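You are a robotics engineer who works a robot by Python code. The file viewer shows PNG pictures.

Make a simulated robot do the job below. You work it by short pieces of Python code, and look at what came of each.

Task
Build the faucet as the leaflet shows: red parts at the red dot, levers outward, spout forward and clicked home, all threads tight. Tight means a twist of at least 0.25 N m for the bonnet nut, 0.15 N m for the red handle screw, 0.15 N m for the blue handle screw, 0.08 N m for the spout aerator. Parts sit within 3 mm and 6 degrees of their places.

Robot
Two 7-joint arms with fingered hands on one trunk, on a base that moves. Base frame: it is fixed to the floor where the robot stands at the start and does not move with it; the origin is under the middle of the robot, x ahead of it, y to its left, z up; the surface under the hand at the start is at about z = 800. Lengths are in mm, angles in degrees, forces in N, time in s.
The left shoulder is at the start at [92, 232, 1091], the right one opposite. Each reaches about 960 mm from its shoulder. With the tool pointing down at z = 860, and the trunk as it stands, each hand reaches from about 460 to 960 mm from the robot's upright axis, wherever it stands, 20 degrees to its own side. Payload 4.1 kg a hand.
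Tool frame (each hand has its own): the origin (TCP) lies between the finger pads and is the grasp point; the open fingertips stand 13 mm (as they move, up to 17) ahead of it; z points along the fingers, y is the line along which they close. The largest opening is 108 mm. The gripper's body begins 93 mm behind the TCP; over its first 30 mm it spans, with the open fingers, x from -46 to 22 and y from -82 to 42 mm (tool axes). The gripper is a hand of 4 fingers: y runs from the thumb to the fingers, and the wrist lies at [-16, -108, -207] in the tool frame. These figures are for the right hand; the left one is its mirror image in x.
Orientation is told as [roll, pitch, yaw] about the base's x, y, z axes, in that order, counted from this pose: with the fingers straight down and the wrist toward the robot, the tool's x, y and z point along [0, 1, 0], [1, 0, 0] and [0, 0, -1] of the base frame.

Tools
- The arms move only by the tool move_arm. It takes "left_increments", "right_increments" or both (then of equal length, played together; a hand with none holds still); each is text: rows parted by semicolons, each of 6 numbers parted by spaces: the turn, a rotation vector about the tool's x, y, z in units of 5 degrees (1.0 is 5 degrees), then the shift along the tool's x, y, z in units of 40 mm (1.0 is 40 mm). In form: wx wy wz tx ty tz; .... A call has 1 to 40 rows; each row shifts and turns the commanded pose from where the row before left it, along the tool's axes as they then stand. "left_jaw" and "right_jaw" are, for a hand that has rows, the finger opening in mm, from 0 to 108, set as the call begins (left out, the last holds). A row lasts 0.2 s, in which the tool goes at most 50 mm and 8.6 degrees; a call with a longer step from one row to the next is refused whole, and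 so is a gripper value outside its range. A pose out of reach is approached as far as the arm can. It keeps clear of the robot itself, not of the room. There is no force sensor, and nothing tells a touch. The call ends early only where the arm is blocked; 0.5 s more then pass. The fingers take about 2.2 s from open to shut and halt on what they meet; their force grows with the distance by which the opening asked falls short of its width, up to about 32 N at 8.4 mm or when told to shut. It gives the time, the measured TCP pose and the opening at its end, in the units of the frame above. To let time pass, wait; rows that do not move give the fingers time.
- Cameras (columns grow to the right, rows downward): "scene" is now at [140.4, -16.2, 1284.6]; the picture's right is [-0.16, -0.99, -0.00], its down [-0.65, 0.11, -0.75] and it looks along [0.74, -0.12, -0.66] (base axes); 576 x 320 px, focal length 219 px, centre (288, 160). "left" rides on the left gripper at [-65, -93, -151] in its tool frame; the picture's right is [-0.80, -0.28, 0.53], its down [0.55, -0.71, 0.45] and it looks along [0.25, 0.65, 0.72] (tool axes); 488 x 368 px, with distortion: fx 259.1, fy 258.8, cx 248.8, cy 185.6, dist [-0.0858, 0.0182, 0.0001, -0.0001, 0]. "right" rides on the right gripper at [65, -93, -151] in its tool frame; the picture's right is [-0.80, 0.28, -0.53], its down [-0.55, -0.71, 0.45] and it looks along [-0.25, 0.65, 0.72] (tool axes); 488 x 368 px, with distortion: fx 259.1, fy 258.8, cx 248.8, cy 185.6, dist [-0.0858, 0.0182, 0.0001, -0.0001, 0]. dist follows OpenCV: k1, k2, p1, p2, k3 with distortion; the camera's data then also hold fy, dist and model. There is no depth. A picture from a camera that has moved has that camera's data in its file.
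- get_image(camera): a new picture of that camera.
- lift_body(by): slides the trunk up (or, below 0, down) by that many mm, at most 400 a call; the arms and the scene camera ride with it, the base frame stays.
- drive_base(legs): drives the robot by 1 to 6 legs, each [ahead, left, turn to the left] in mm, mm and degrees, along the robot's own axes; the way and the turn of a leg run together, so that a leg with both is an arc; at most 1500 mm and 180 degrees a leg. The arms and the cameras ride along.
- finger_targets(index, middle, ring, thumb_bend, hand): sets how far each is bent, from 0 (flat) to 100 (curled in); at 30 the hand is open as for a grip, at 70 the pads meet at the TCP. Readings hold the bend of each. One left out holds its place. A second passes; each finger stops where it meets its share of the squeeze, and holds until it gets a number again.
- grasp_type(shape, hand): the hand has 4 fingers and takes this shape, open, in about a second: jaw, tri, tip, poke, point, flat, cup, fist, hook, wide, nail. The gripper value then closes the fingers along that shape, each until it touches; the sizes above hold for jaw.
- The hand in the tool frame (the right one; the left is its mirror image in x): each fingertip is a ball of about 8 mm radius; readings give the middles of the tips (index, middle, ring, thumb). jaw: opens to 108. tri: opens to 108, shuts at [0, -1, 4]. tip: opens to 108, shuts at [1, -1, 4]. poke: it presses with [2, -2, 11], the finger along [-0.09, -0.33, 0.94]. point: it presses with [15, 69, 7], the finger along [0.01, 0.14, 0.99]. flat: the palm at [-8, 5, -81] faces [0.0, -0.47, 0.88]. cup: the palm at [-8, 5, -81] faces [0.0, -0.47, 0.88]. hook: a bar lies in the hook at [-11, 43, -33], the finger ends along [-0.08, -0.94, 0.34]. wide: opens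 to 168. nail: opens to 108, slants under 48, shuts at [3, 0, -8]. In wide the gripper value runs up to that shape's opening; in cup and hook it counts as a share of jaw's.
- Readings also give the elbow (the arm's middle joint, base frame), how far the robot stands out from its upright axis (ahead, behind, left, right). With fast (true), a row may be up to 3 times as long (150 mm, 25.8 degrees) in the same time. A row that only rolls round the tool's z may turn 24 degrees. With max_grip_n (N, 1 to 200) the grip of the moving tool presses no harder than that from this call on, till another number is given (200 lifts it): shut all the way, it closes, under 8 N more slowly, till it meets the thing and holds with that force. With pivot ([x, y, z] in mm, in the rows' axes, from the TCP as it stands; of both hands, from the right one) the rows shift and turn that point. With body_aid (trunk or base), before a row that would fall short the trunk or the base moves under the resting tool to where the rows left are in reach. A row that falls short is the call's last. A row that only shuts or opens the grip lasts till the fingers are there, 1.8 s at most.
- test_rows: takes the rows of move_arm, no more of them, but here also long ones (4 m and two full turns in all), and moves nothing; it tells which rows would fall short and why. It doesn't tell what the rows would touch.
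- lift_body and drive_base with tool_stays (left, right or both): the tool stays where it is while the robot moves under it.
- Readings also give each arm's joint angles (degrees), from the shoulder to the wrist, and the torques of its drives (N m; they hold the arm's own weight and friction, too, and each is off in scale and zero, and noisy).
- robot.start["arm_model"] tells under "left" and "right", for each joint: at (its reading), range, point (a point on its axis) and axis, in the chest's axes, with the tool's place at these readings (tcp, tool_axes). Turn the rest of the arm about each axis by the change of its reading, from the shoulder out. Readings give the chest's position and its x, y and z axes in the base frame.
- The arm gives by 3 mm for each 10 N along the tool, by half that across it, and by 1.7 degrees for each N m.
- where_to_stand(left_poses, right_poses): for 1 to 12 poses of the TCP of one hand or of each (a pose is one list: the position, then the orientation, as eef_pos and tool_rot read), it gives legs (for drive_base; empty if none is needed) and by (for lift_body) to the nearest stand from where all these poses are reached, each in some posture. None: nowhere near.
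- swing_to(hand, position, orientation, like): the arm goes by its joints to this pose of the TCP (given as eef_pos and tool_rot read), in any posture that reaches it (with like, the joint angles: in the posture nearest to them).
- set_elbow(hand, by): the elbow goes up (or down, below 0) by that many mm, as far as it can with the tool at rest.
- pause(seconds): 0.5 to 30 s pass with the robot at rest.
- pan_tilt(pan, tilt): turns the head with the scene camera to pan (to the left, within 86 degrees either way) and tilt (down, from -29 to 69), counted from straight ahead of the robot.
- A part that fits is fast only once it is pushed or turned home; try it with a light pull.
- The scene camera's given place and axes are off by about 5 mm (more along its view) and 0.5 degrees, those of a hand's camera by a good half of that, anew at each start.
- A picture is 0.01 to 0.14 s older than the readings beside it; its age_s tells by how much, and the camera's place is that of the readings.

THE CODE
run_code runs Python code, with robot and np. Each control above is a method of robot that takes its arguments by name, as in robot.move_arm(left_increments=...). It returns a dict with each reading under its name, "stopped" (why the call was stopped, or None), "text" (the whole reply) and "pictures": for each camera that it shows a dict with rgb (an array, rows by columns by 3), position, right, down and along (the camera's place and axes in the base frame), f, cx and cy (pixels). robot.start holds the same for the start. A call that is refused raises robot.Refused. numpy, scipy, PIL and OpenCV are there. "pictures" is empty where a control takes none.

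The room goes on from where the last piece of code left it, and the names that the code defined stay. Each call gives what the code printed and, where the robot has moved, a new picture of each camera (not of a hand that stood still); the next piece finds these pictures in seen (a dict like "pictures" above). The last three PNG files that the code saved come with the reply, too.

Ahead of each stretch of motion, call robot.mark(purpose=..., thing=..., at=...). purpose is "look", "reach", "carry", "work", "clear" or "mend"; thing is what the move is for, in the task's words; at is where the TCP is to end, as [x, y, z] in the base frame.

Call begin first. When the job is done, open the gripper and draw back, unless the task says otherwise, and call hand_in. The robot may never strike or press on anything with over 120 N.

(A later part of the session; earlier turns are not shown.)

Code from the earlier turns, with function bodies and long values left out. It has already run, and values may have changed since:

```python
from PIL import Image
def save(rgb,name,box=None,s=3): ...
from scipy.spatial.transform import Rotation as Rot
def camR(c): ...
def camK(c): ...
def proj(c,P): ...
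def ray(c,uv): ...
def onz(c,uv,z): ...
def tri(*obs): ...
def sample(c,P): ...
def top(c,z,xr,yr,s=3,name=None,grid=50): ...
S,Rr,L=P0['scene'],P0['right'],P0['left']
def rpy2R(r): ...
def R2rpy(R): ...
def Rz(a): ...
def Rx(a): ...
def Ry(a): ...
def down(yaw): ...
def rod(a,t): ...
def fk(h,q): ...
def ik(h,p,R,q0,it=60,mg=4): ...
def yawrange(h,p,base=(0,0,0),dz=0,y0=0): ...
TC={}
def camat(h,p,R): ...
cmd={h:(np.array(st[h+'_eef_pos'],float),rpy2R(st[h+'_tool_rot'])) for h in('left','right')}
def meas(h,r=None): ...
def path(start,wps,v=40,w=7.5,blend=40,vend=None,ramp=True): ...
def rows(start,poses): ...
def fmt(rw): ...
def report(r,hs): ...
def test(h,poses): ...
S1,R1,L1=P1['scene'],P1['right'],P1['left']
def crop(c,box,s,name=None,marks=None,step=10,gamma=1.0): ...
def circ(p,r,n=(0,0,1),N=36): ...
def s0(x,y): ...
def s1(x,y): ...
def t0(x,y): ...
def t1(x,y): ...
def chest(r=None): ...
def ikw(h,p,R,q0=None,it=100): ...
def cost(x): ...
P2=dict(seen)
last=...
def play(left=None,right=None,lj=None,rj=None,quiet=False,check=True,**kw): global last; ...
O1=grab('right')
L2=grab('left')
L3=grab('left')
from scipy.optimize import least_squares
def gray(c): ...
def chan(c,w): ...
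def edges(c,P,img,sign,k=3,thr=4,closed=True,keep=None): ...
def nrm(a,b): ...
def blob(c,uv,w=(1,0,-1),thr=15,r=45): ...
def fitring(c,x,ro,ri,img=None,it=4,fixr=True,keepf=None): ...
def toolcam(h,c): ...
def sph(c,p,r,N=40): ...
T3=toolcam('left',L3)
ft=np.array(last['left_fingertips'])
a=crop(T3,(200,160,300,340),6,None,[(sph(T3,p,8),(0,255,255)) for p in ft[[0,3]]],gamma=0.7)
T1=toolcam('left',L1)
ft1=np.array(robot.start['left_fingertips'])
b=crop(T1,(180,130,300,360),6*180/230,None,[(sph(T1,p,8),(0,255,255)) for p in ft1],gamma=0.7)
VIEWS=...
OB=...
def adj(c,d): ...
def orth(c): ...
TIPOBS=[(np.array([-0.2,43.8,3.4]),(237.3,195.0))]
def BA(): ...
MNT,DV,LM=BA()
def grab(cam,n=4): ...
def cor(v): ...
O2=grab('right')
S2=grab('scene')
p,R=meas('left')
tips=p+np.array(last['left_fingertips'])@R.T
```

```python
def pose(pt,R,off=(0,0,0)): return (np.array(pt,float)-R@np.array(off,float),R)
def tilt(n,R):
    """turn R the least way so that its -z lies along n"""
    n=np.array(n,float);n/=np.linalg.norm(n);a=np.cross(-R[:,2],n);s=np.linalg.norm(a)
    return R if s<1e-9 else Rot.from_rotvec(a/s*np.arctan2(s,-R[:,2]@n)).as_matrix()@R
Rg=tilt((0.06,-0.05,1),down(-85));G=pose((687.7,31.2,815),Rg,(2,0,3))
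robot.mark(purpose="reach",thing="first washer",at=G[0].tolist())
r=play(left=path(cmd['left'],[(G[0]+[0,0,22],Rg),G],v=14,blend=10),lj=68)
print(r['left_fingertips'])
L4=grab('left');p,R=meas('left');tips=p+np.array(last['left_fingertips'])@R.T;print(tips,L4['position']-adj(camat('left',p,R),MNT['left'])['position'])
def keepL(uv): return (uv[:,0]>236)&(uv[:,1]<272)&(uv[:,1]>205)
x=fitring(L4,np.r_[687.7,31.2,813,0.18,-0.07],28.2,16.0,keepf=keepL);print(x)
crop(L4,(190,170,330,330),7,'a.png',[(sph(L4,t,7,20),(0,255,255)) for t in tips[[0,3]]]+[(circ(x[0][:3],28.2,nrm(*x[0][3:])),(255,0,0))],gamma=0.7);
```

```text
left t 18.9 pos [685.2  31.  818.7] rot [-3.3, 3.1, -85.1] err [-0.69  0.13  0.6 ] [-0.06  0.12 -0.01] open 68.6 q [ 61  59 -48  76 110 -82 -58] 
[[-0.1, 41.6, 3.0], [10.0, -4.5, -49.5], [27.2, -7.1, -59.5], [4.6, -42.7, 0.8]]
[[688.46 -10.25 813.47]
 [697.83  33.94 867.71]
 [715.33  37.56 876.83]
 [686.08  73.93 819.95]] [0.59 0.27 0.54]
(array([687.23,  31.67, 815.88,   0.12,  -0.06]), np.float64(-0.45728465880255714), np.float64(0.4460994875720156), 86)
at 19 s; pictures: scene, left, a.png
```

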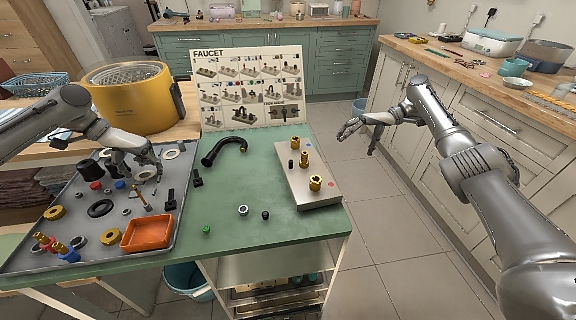

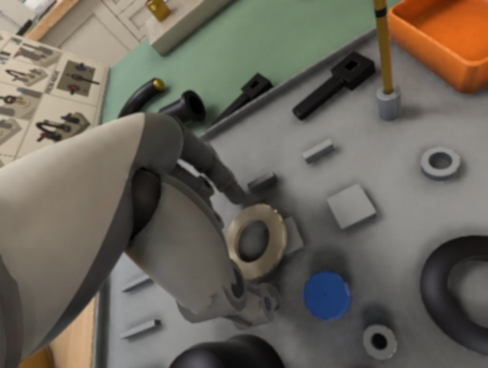

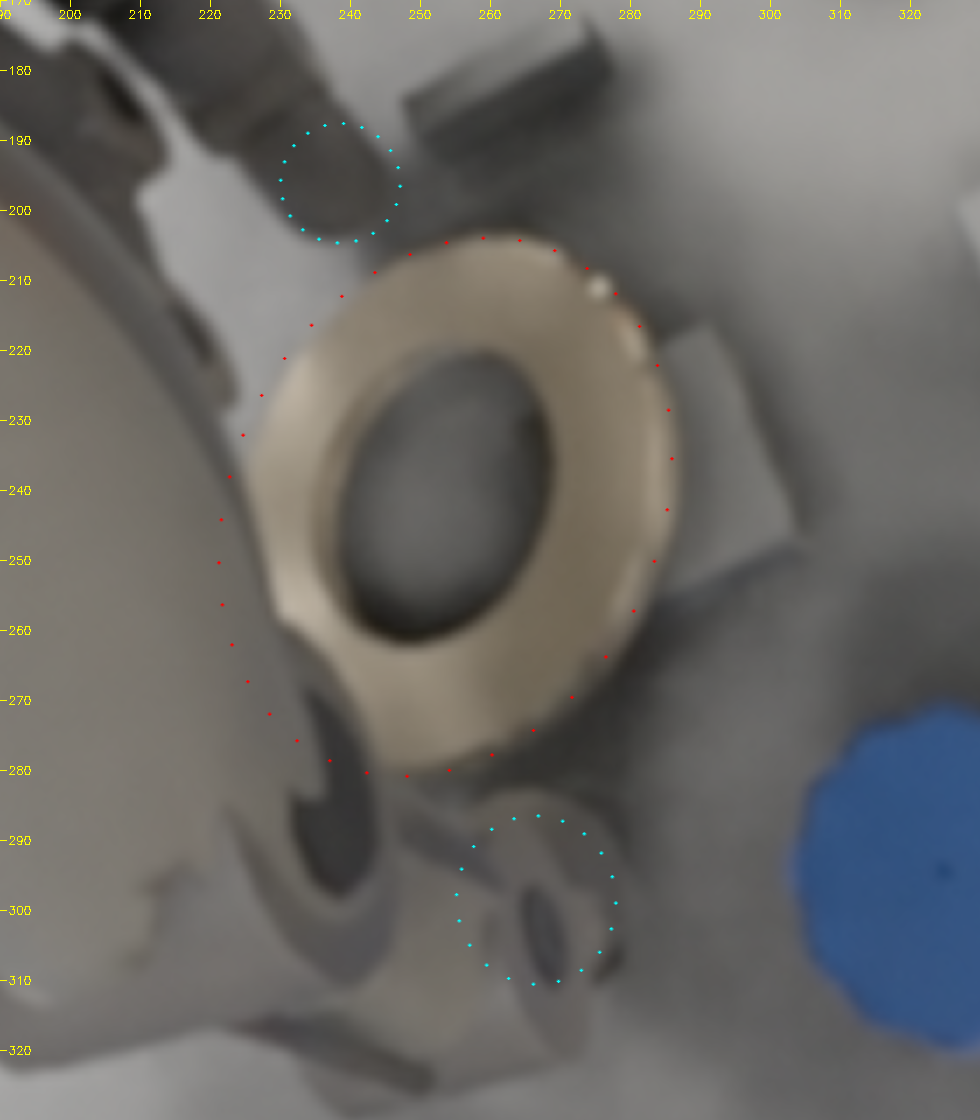

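```python
O3=grab('right');S3=grab('scene')
a=crop(O3,(170,40,250,110),9,None,[(sph(O3,t,8,16),(0,255,255)) for t in tips],gamma=0.7);b=crop(O2,(170,40,250,110),9,None,gamma=0.7)
Image.fromarray(np.hstack([a,b])).save('a.png')
a=crop(S3,(90,130,180,200),8,None,[(sph(S3,t,8,12),(0,255,255)) for t in tips],gamma=0.8);b=crop(S2,(90,130,180,200),8,None,gamma=0.8)
Image.fromarray(np.hstack([a,b])).save('b.png')
a=top(L4,861,(650,760),(50,150),5,grid=20);b=top(L3,861,(650,760),(50,150),5,grid=20);c=top(cor('L2'),861,(650,760),(50,150),5,grid=20)
Image.fromarray(np.hstack([a,b,c])).save('c.png');print(last['left_bend'])
```

```text
[45.0, 93.0, 95.0, 45.0]
at 19 s; pictures: a.png, b.png, c.png
```

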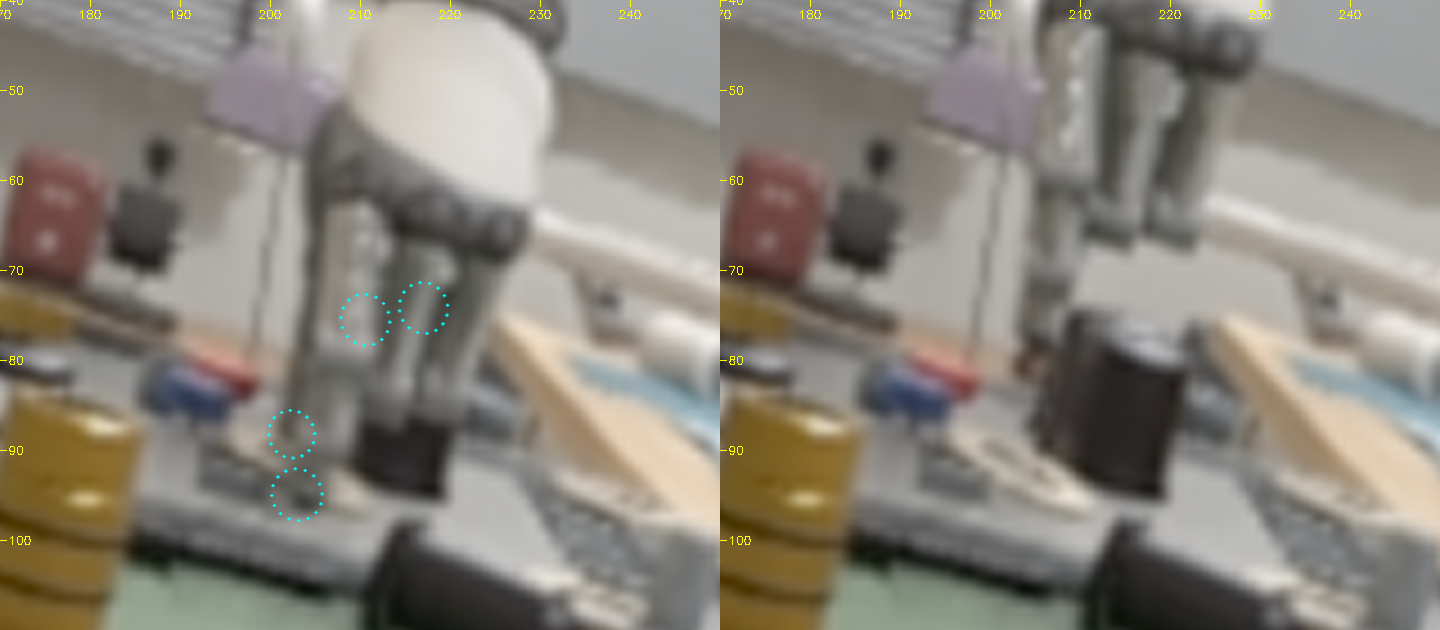

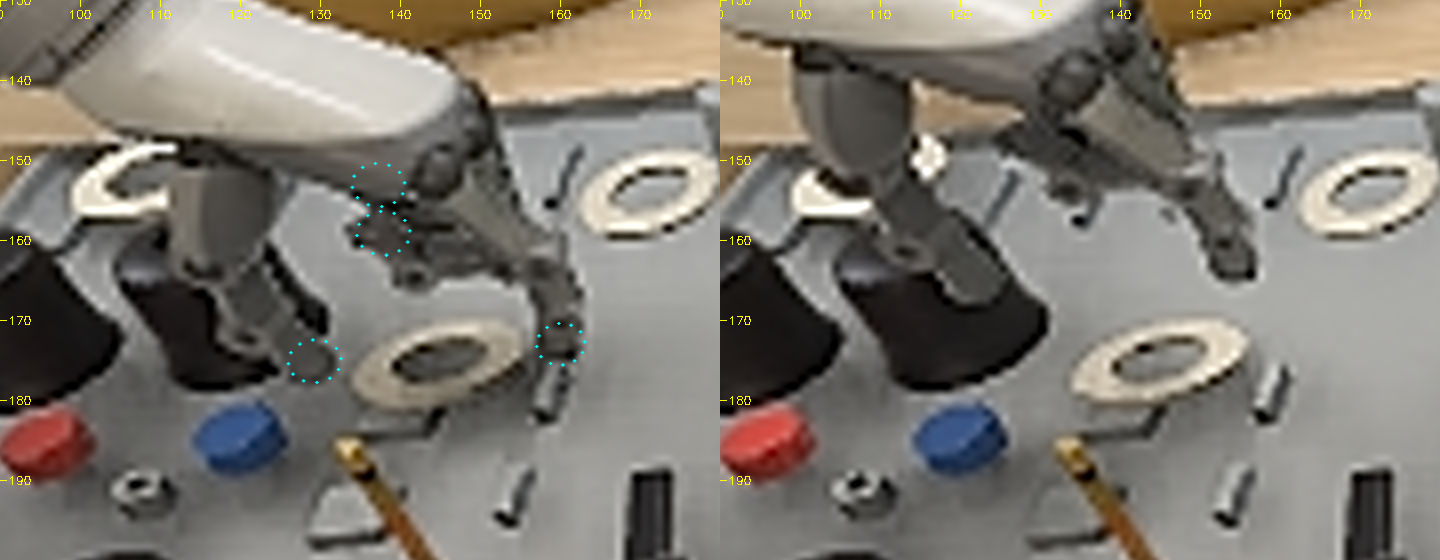

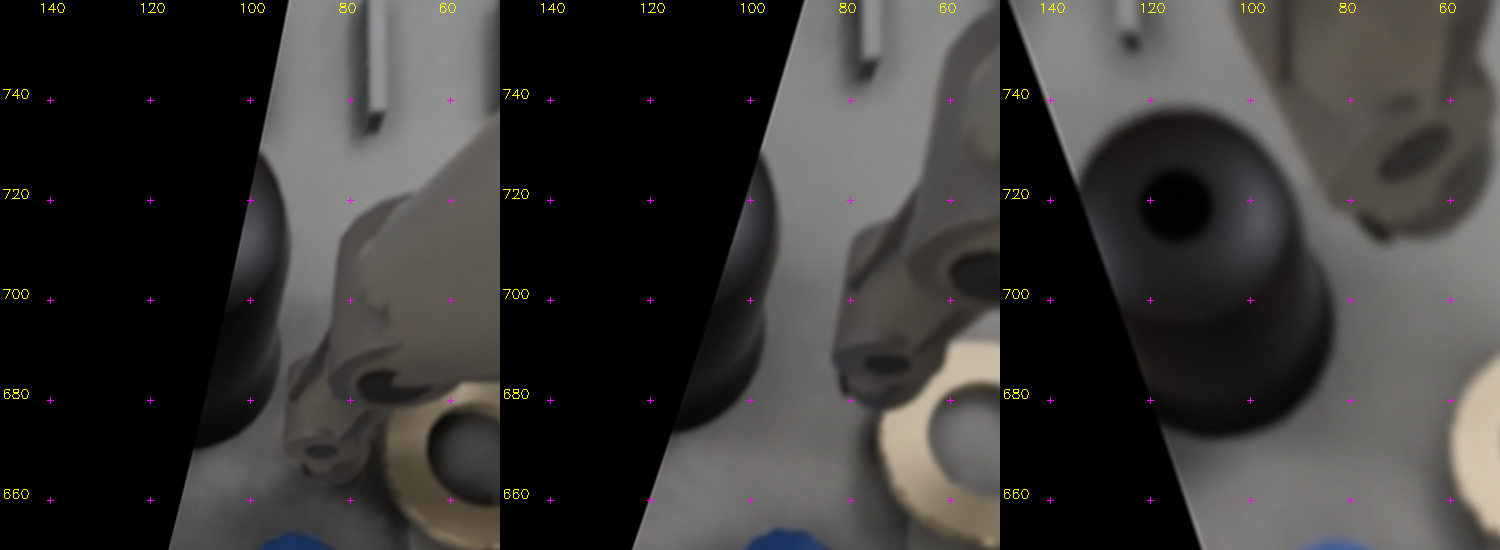

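```python
Rg=tilt((0.06,-0.01,1),down(-85));G=pose((687.7,31.2,811.5),Rg,(2,0,3))
r=play(left=path(cmd['left'],[G],v=4));print(r['left_fingertips'])
r=play(left=[G],lj=0,max_grip_n=6);print(r['left_fingertips'],r['left_bend'])
L5=grab('left');p,R=meas('left');tips=p+np.array(last['left_fingertips'])@R.T;print(tips)
crop(L5,(190,170,330,330),7,'a.png',[(sph(L5,t,7,20),(0,255,255)) for t in tips[[0,3]]],gamma=0.7);
```

```text
left t 19.8 pos [686.6  31.8 817.5] rot [-3.7, 0.9, -85.1] err [0.71 0.8  2.89] [ 0.    0.33 -0.07] open 68.5 q [ 60  59 -46  74 111 -82 -60] 
[[-0.1, 41.6, 3.0], [10.0, -4.5, -49.5], [27.2, -7.1, -59.5], [4.6, -42.7, 0.8]]
left t 23.6 pos [686.6  32.6 816.4] rot [-3.7, 0.9, -85.0] err [0.71 1.6  1.79] [0.   0.33 0.03] open 4.1 q [ 60  59 -47  74 111 -82 -60] 
[[-4.4, 1.9, -10.5], [9.1, -3.1, -63.0], [28.3, -5.1, -71.6], [-0.9, -14.0, -9.1]] [76.0, 100.0, 100.0, 30.0]
[[683.08  30.22 827.13]
 [699.51  35.86 878.72]
 [718.99  39.45 886.1 ]
 [685.08  46.37 825.76]]
at 24 s; pictures: scene, left, a.png
```

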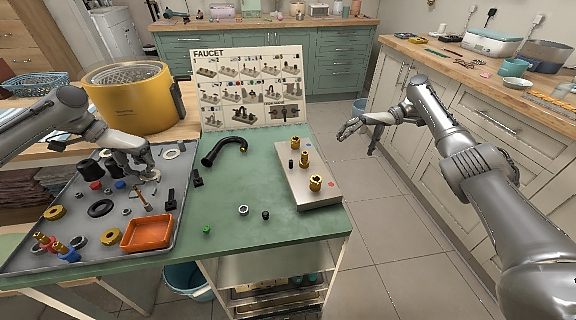

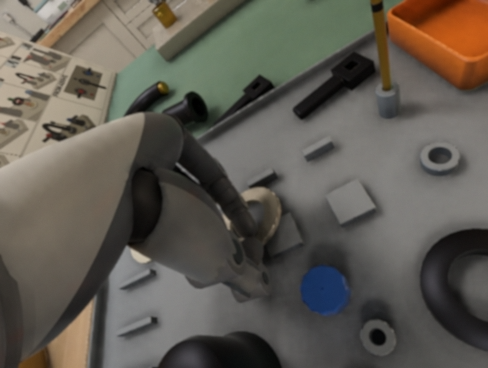

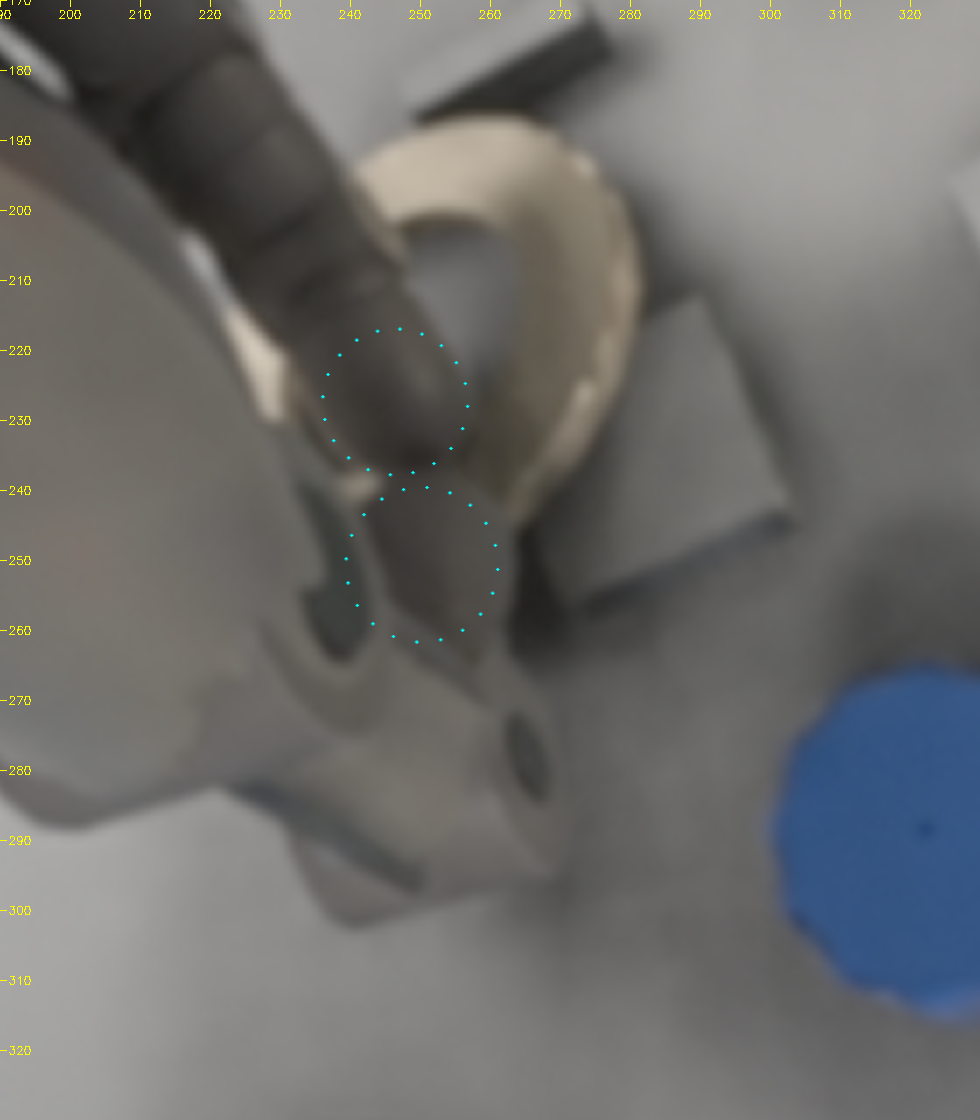

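```python
robot.mark(purpose="mend",thing="first washer",at=[688,20,840])
r=play(left=path(cmd['left'],[(cmd['left'][0]+[0,0,18],cmd['left'][1])],v=8))
L6=grab('left');print(r['left_fingertips'])
crop(L6,(190,170,330,330),7,'a.png',gamma=0.7);
```

```text
left t 25.1 pos [686.7  32.1 835.8] rot [-3.7, 0.9, -85.1] err [0.81 1.1  3.19] [ 0.    0.33 -0.07] open 0.0 q [ 62  59 -46  75 112 -84 -59] 
[[-4.6, 1.3, -8.3], [9.1, -3.1, -63.0], [26.6, -5.4, -69.9], [-1.5, -10.1, -9.0]]
at 25 s; pictures: scene, left, a.png
```

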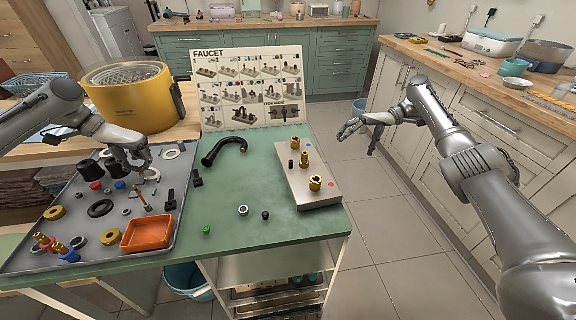

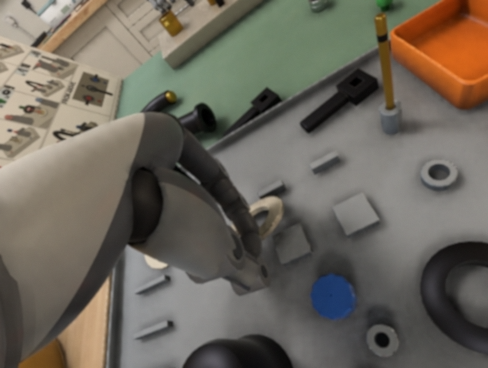

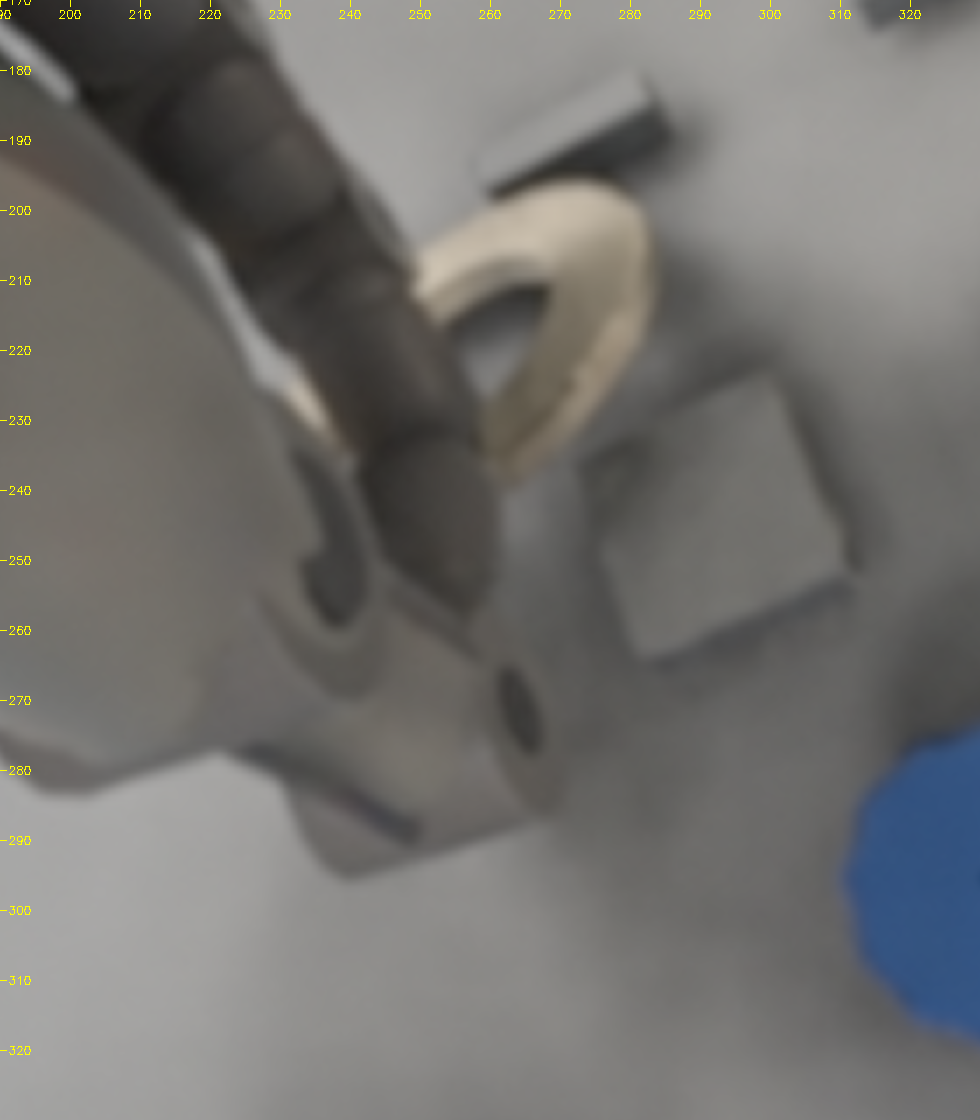

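```python
O3=grab('right');S3=grab('scene');p,R=meas('left');tips=p+np.array(last['left_fingertips'])@R.T;print(tips)
a=crop(O3,(180,55,235,110),13,None,gamma=0.7);b=crop(S3,(115,140,170,195),13,None,gamma=0.8)
Image.fromarray(np.hstack([a,b])).save('a.png')
print(last['text'])
```

```text
[[682.78  30.32 844.36]
 [699.62  35.34 898.12]
 [717.27  39.07 903.91]
 [684.94  41.94 845.04]]
time_s: 25.1
left_eef_pos: [686.7, 32.1, 835.8]
left_tool_rot: [-3.7, 0.9, -85.1]
left_opening: 0.0
left_shape: nail
left_bend: [75.0, 100.0, 100.0, 29.0]
left_fingertips: [[-4.6, 1.3, -8.3], [9.1, -3.1, -63.0], [26.6, -5.4, -69.9], [-1.5, -10.1, -9.0]]
left_joint angles: [61.6, 59.4, -45.9, 74.6, 111.8, -83.7, -58.7]
left_joint torques: [29.69, 9.09, 10.23, 1.8, 0.13, 0.19, -0.09]
left_elbow: [365.1, 197.4, 1032.6]
right_eef_pos: [706.4, -650.8, 825.2]
right_tool_rot: [20.2, -25.0, 70.1]
right_opening: 107.8
right_shape: jaw
right_bend: [30.0, 30.0, 30.0, 30.0]
right_fingertips: [[8.9, 60.8, 3.9], [-10.2, 61.7, 3.5], [-28.5, 62.5, 0.1], [-7.2, -60.6, 2.2]]
right_joint angles: [57.8, 44.2, -15.0, 40.5, 110.4, -100.2, -63.2]
right_joint torques: [28.14, 12.56, 5.15, 6.41, 0.65, 0.13, 0.11]
right_elbow: [395.0, -745.4, 976.6]
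left joints allow a turn about the tool's z of: [50.0, -220.0]
trunk travel left (down, up): [-575.0, 365.0]
robot x, y, heading: [-1.4, -301.2, -0.4]
stands out: [782.0, 289.0, 578.0, 590.0]
chest position: [5.0, -303.0, 1067.9]
chest axes: [[1.0, -0.0031, -0.005], [0.0031, 1.0, 0.0], [0.005, 0.0, 1.0]]
head pan, tilt: [-9.5, 40.9]
at 25 s; pictures: a.png
```

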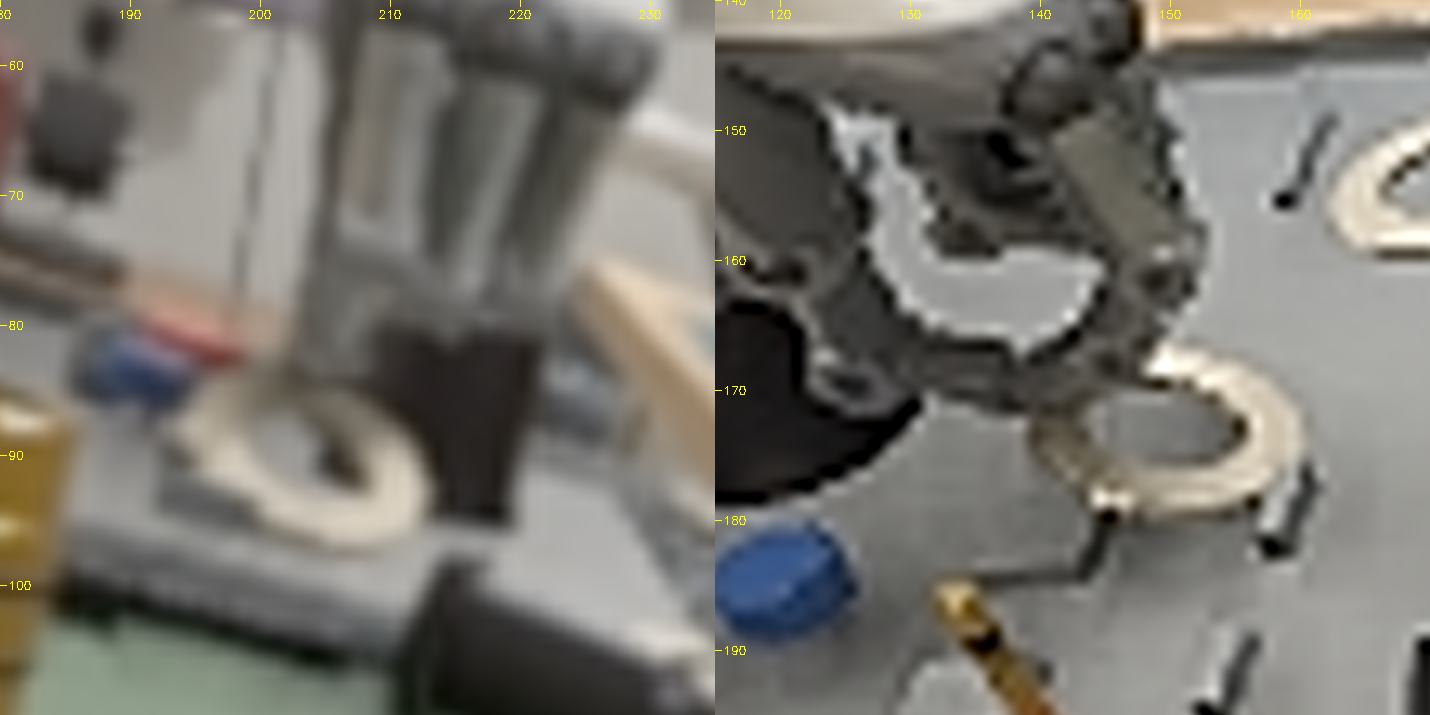

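```python
p0,Rg=cmd['left']
r=play(left=path(cmd['left'],[(p0+[0,14,-17],Rg)],v=7))
r=play(left=[cmd['left']]*2+path(cmd['left'],[(p0+[0,8,-4],Rg)],v=5),lj=54);print(r['left_fingertips'],r['left_bend'])
L6=grab('left');S3=grab('scene');O3=grab('right');p,R=meas('left');tips=p+np.array(last['left_fingertips'])@R.T;print(tips)
crop(L6,(190,170,330,330),7,'a.png',[(sph(L6,t,7,20),(0,255,255)) for t in tips[[0,3]]],gamma=0.7)
a=crop(O3,(180,55,235,110),13,None,gamma=0.7);b=crop(S3,(115,140,170,195),13,None,[(sph(S3,t,7,12),(0,255,255)) for t in tips[[0,3]]],gamma=0.8)
Image.fromarray(np.hstack([a,b])).save('b.png')
```

```text
left t 26.7 pos [687.5  47.6 816.1] rot [-3.8, 0.9, -85.0] err [1.61 2.6  0.49] [-0.01  0.43  0.03] open 0.0 q [ 61  60 -47  72 112 -83 -62] 
left t 29.0 pos [685.  41. 829.] rot [-3.7, 0.9, -85.1] err [-0.89  2.    0.39] [ 0.    0.33 -0.07] open 54.7 q [ 61  60 -47  74 112 -84 -60] 
[[0.2, 34.4, -5.3], [9.6, -4.0, -50.1], [27.2, -7.1, -60.1], [2.5, -35.5, -6.2]] [54.0, 93.0, 95.0, 34.0]
[[688.48   6.69 833.74]
 [697.49  45.31 878.43]
 [715.38  49.81 887.32]
 [684.86  76.52 835.58]]
at 29 s; pictures: scene, left, a.png, b.png
```

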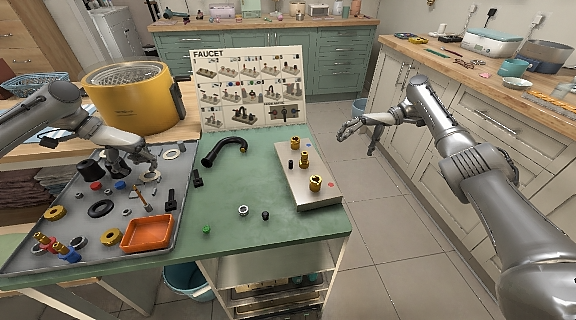

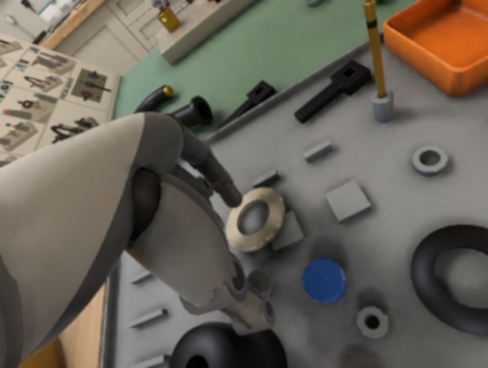

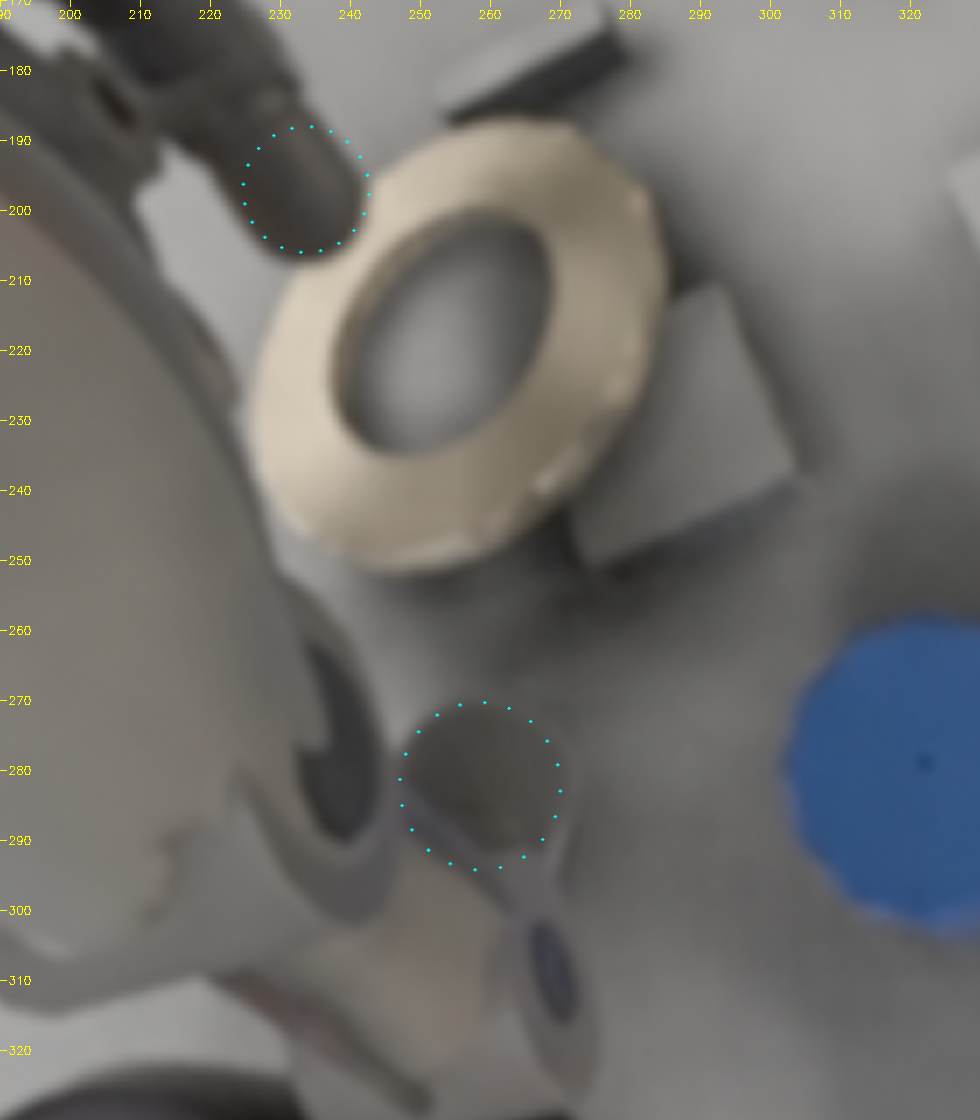

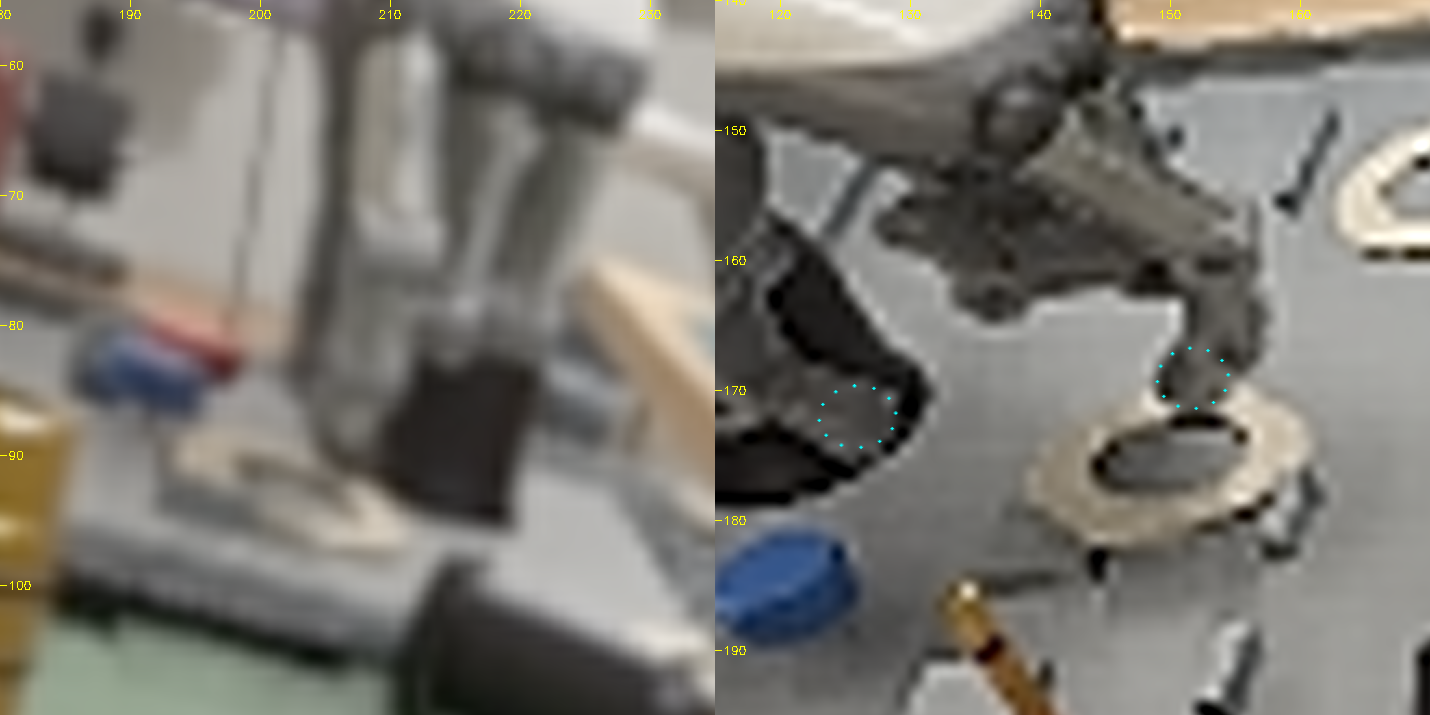

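```python
def keepL(uv): return ~((uv[:,0]<246)&(uv[:,1]<213))&(uv[:,0]>228)
x=fitring(L6,np.r_[onz(L6,(255,218),812),0.12,-0.15],28.2,16.0,keepf=keepL);print(x)
x=fitring(L6,x[0],28.2,16.0,keepf=keepL);print(x);wA=x[0]
a=crop(L6,(210,160,320,270),7,None,[(circ(wA[:3],28.2,nrm(*wA[3:])),(255,0,0)),(circ(wA[:3],16,nrm(*wA[3:])),(255,0,0))],gamma=0.7)
b=top(L6,812,(630,740),(-40,70),7,grid=10)
Image.fromarray(np.hstack([a,b])).save('a.png')
a=top(L6,806,(650,760),(50,150),5,grid=20);b=top(L3,806,(650,760),(50,150),5,grid=20);c=top(cor('L2'),806,(650,760),(50,150),5,grid=20)
Image.fromarray(np.hstack([a,b,c])).save('c.png')
top(cor('L2'),806,(740,870),(-110,60),6,'b.png',grid=10);
```

```text
(array([684.47,  19.4 , 815.51,   0.08,  -0.12]), np.float64(-0.44021334111873656), np.float64(0.5117299938869776), 118)
(array([684.48,  19.39, 815.51,   0.08,  -0.12]), np.float64(-0.45399093218981257), np.float64(0.49596226600427384), 117)
at 29 s; pictures: a.png, c.png, b.png
```

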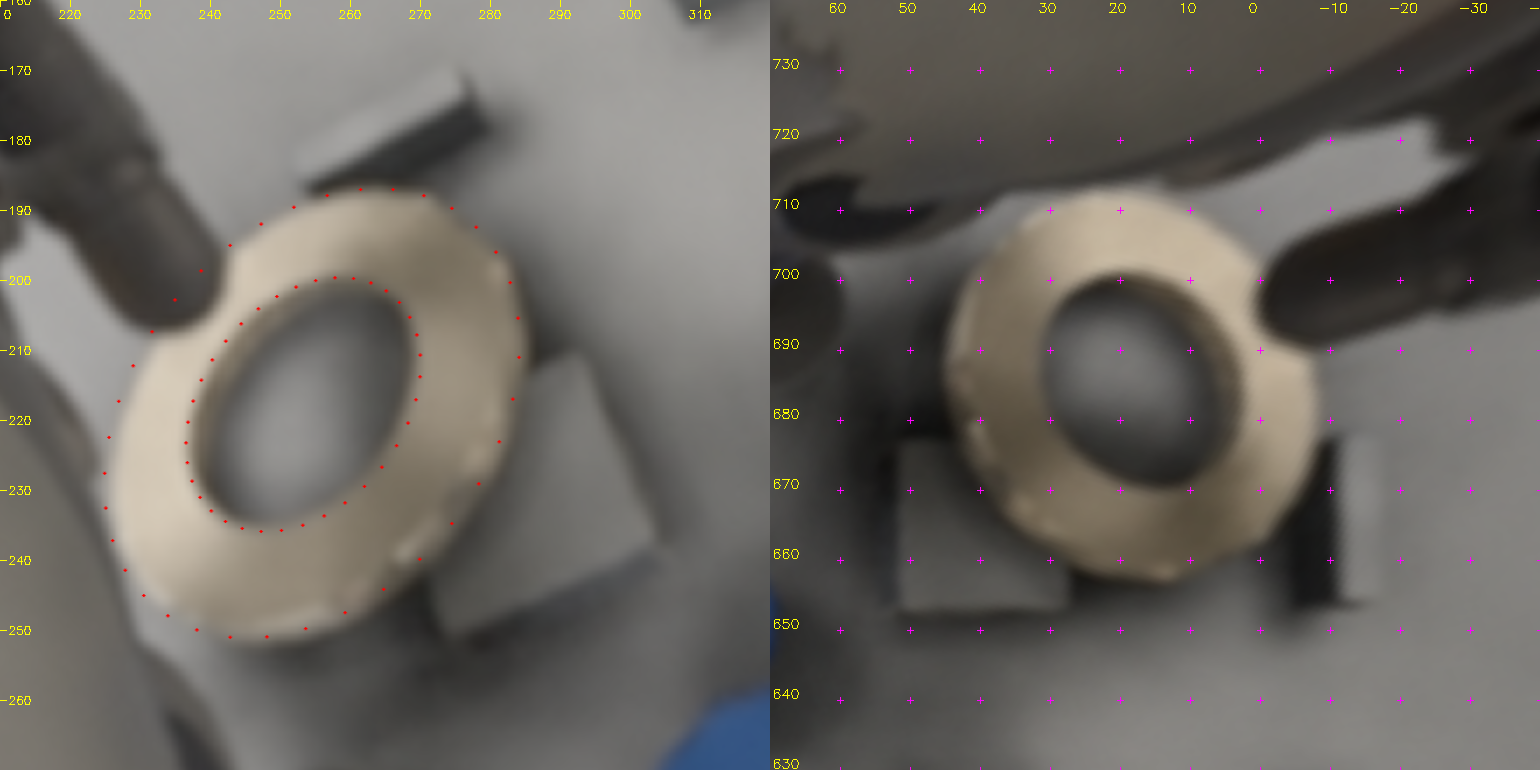

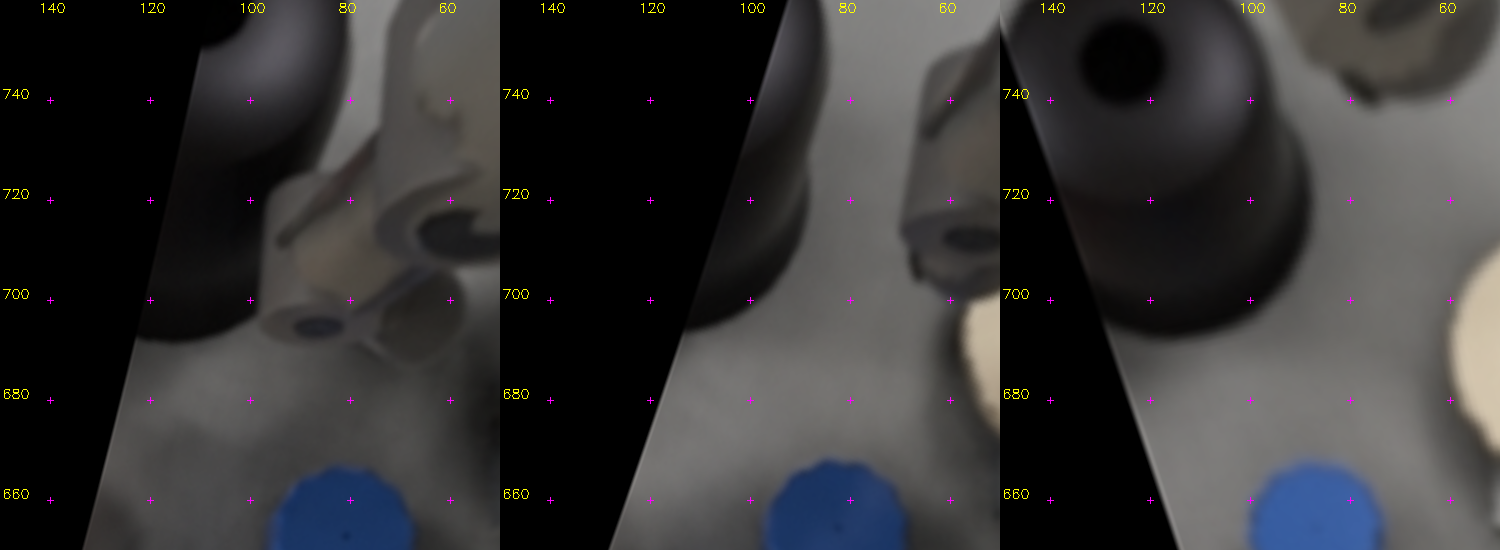

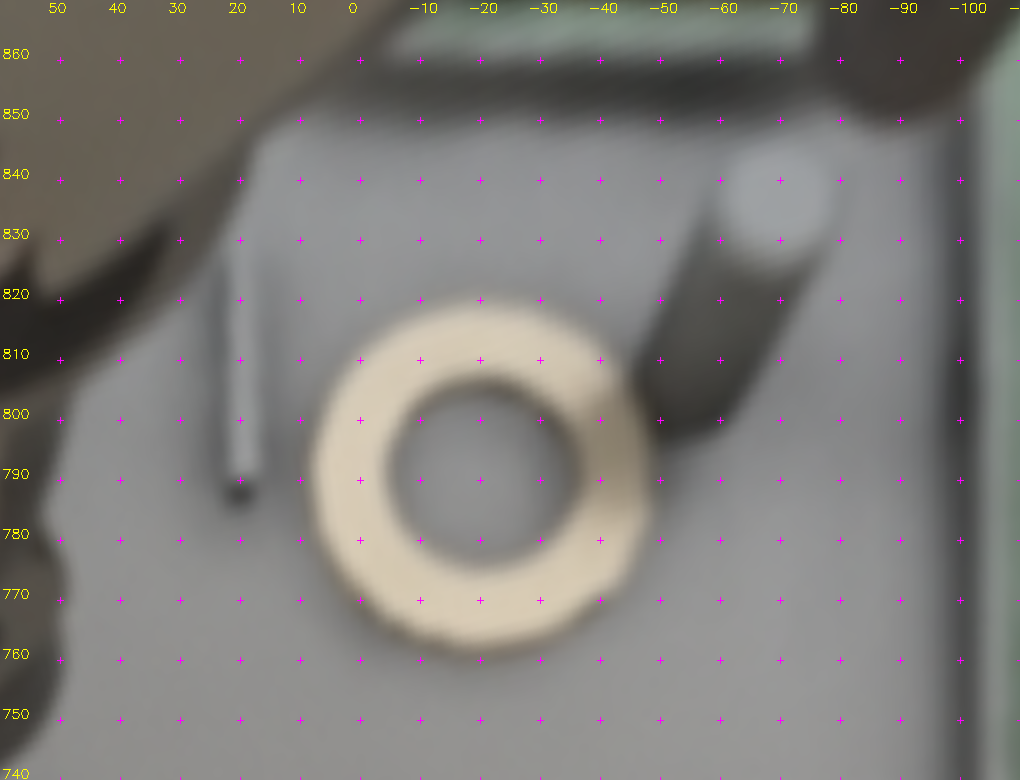

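```python
def ringsil(c,x,r,t,inner,N=72):
    n=nrm(*x[3:5]);P=circ(x[:3],r,n,N);o=(P-x[:3])/r*(-1 if inner else 1)
    face=((c['position']-P)*o).sum(1)>0
    return P-n*t*face[:,None]
def fitw(cs,x,ro=28.2,ri=16.2,t=3,keeps=None,free=False,w=(0.8,0.3,-0.6),ks=(5,3,2,2),tw=1.0,zp=None):
    y=np.r_[x[:5],ro,ri,t];y0=y.copy()
    for k in ks:
        E=[]
        for j,c in enumerate(cs):
            for inner in(0,1):
                P=ringsil(c,y,y[5+inner],y[7],inner);E.append((c,inner)+edges(c,P,chan(c,w),1 if inner else -1,k,2.5,keep=None if not keeps or keeps[j] is None else keeps[j](proj(c,P))))
        def f(y): return np.concatenate([((proj(c,ringsil(c,y,y[5+inn],y[7],inn))[i]-e)*n).sum(1) for c,inn,e,n,i in E]+[(y[3:5]-y0[3:5])*tw,(y[5:]-y0[5:])*(0.1 if free else 100),[0 if zp is None else (y[2]-zp)*20]])
        o=least_squares(f,y,loss='soft_l1',f_scale=0.3);y=o.x
    return y,round(float(np.sqrt(np.mean(o.fun**2))),2),len(o.fun)
print(fitw([L6],wA,keeps=[keepL],free=True,zp=815))
print(fitw([L3],np.r_[687.7,31.2,815,0.18,-0.07],keeps=[lambda uv:~((uv[:,0]<282)&(uv[:,1]>283))],free=True,zp=815))
print(fitw([cor('L2'),L3],np.r_[687.7,31.2,815,0.18,-0.07],keeps=[None,lambda uv:~((uv[:,0]<282)&(uv[:,1]>283))],free=True))
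Rg=down(25)
robot.mark(purpose="reach",thing="first washer",at=[684,19,805])
r=play(left=path(cmd['left'],[((684.5,22,842),down(-50)),pose((684.5,19.4,838),Rg,(1.5,-0.5,0))],v=30,blend=30),lj=62);print(r['left_fingertips'])
L7=grab('left');p,R=meas('left');tips=p+np.array(last['left_fingertips'])@R.T;print(tips)
crop(L7,(190,170,330,330),7,'a.png',[(sph(L7,t,7,20),(0,255,255)) for t in tips[[0,3]]]+[(circ(wA[:3],28.2,nrm(*wA[3:])),(255,0,0))],gamma=0.7);
```

```text
(array([685.04,  18.43, 815.  ,   0.07,  -0.11,  28.02,  15.94,   1.49]), 0.45, 123)
(array([688.71,  31.99, 815.  ,   0.18,  -0.06,  28.33,  16.12,  -0.13]), 0.31, 135)
(array([687.94,  31.74, 814.45,   0.15,  -0.03,  27.85,  15.77,  -0.  ]), 0.66, 281)
left t 32.8 pos [685.8  20.2 839. ] rot [-0.2, 0.3, 25.1] err [0.21 1.95 1.  ] [-0.31  0.19  0.1 ] open 62.2 q [ 55  64 -56 113  44 -86  84] 
[[-0.3, 38.8, -1.8], [9.6, -4.0, -50.1], [27.2, -7.1, -60.1], [3.0, -39.6, -1.4]]
[[721.07  36.4  840.6 ]
 [678.27  27.47 889.09]
 [668.03  42.14 899.04]
 [648.67   6.13 840.6 ]]
at 33 s; pictures: scene, left, a.png
```

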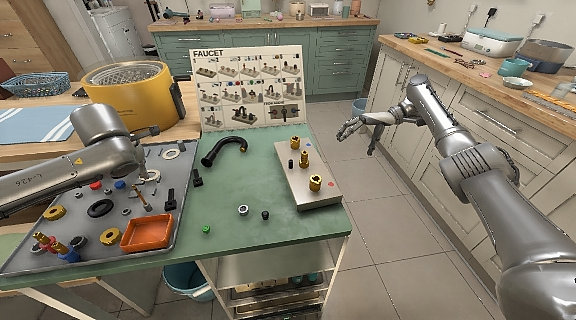

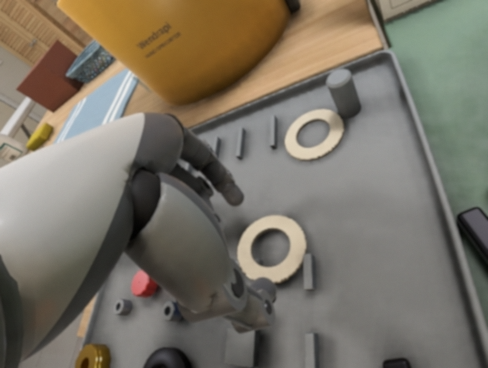

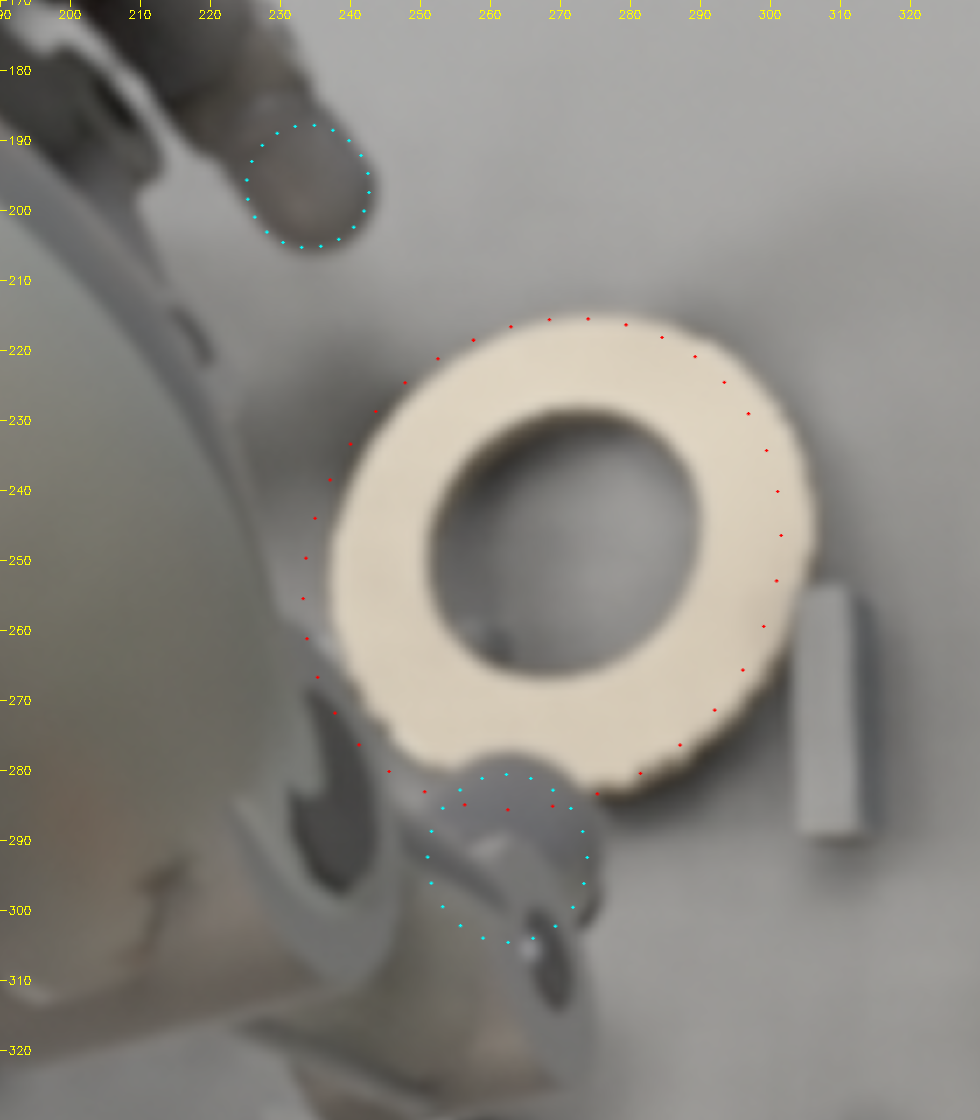

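```python
def keep7(uv): return ~((uv[:,0]<277)&(uv[:,1]>274))
x7=fitw([L7],np.r_[onz(L7,(271.5,249),813),0.08,-0.12],t=2,keeps=[keep7]);print(x7)
x6=fitw([L6],np.r_[wA[:3],0.1,-0.2],t=2,keeps=[keepL]);print(x6)
xB=fitw([L7],np.r_[onz(L7,(314.5,134.5),807),0,0],t=2);print(xB)
print(fitw([L6,L7],x7[0],t=2,keeps=[keepL,keep7],free=True))
print(tri((L6,proj(L6,x6[0][:3])),(L7,proj(L7,x7[0][:3]))),tri((cor('L2'),OB['L2']['wB']),(L7,proj(L7,xB[0][:3]))))
crop(L7,(190,40,488,368),4,'a.png',gamma=0.8);crop(L6,(240,10,488,368),4,'b.png',gamma=0.8);
```

```text
(array([685.35,  16.93, 810.79,  -0.95,  -1.05,  28.2 ,  16.2 ,   2.  ]), 0.48, 117)
(array([685.74,  17.21, 813.47,   0.07,  -0.1 ,  28.2 ,  16.2 ,   2.  ]), 0.44, 122)
(array([792.47, -19.59, 806.02,   0.01,  -0.01,  28.2 ,  16.2 ,   2.  ]), 0.6, 150)
(array([683.91,  14.79, 813.83,  -0.94,  -1.09,  27.47,  16.36,   4.68]), 0.48, 135)
(array([685.6 ,  16.39, 812.06]), [0.76, 0.81]) (array([790.27, -20.15, 807.94]), [0.25, 0.41])
at 33 s; pictures: a.png, b.png
```

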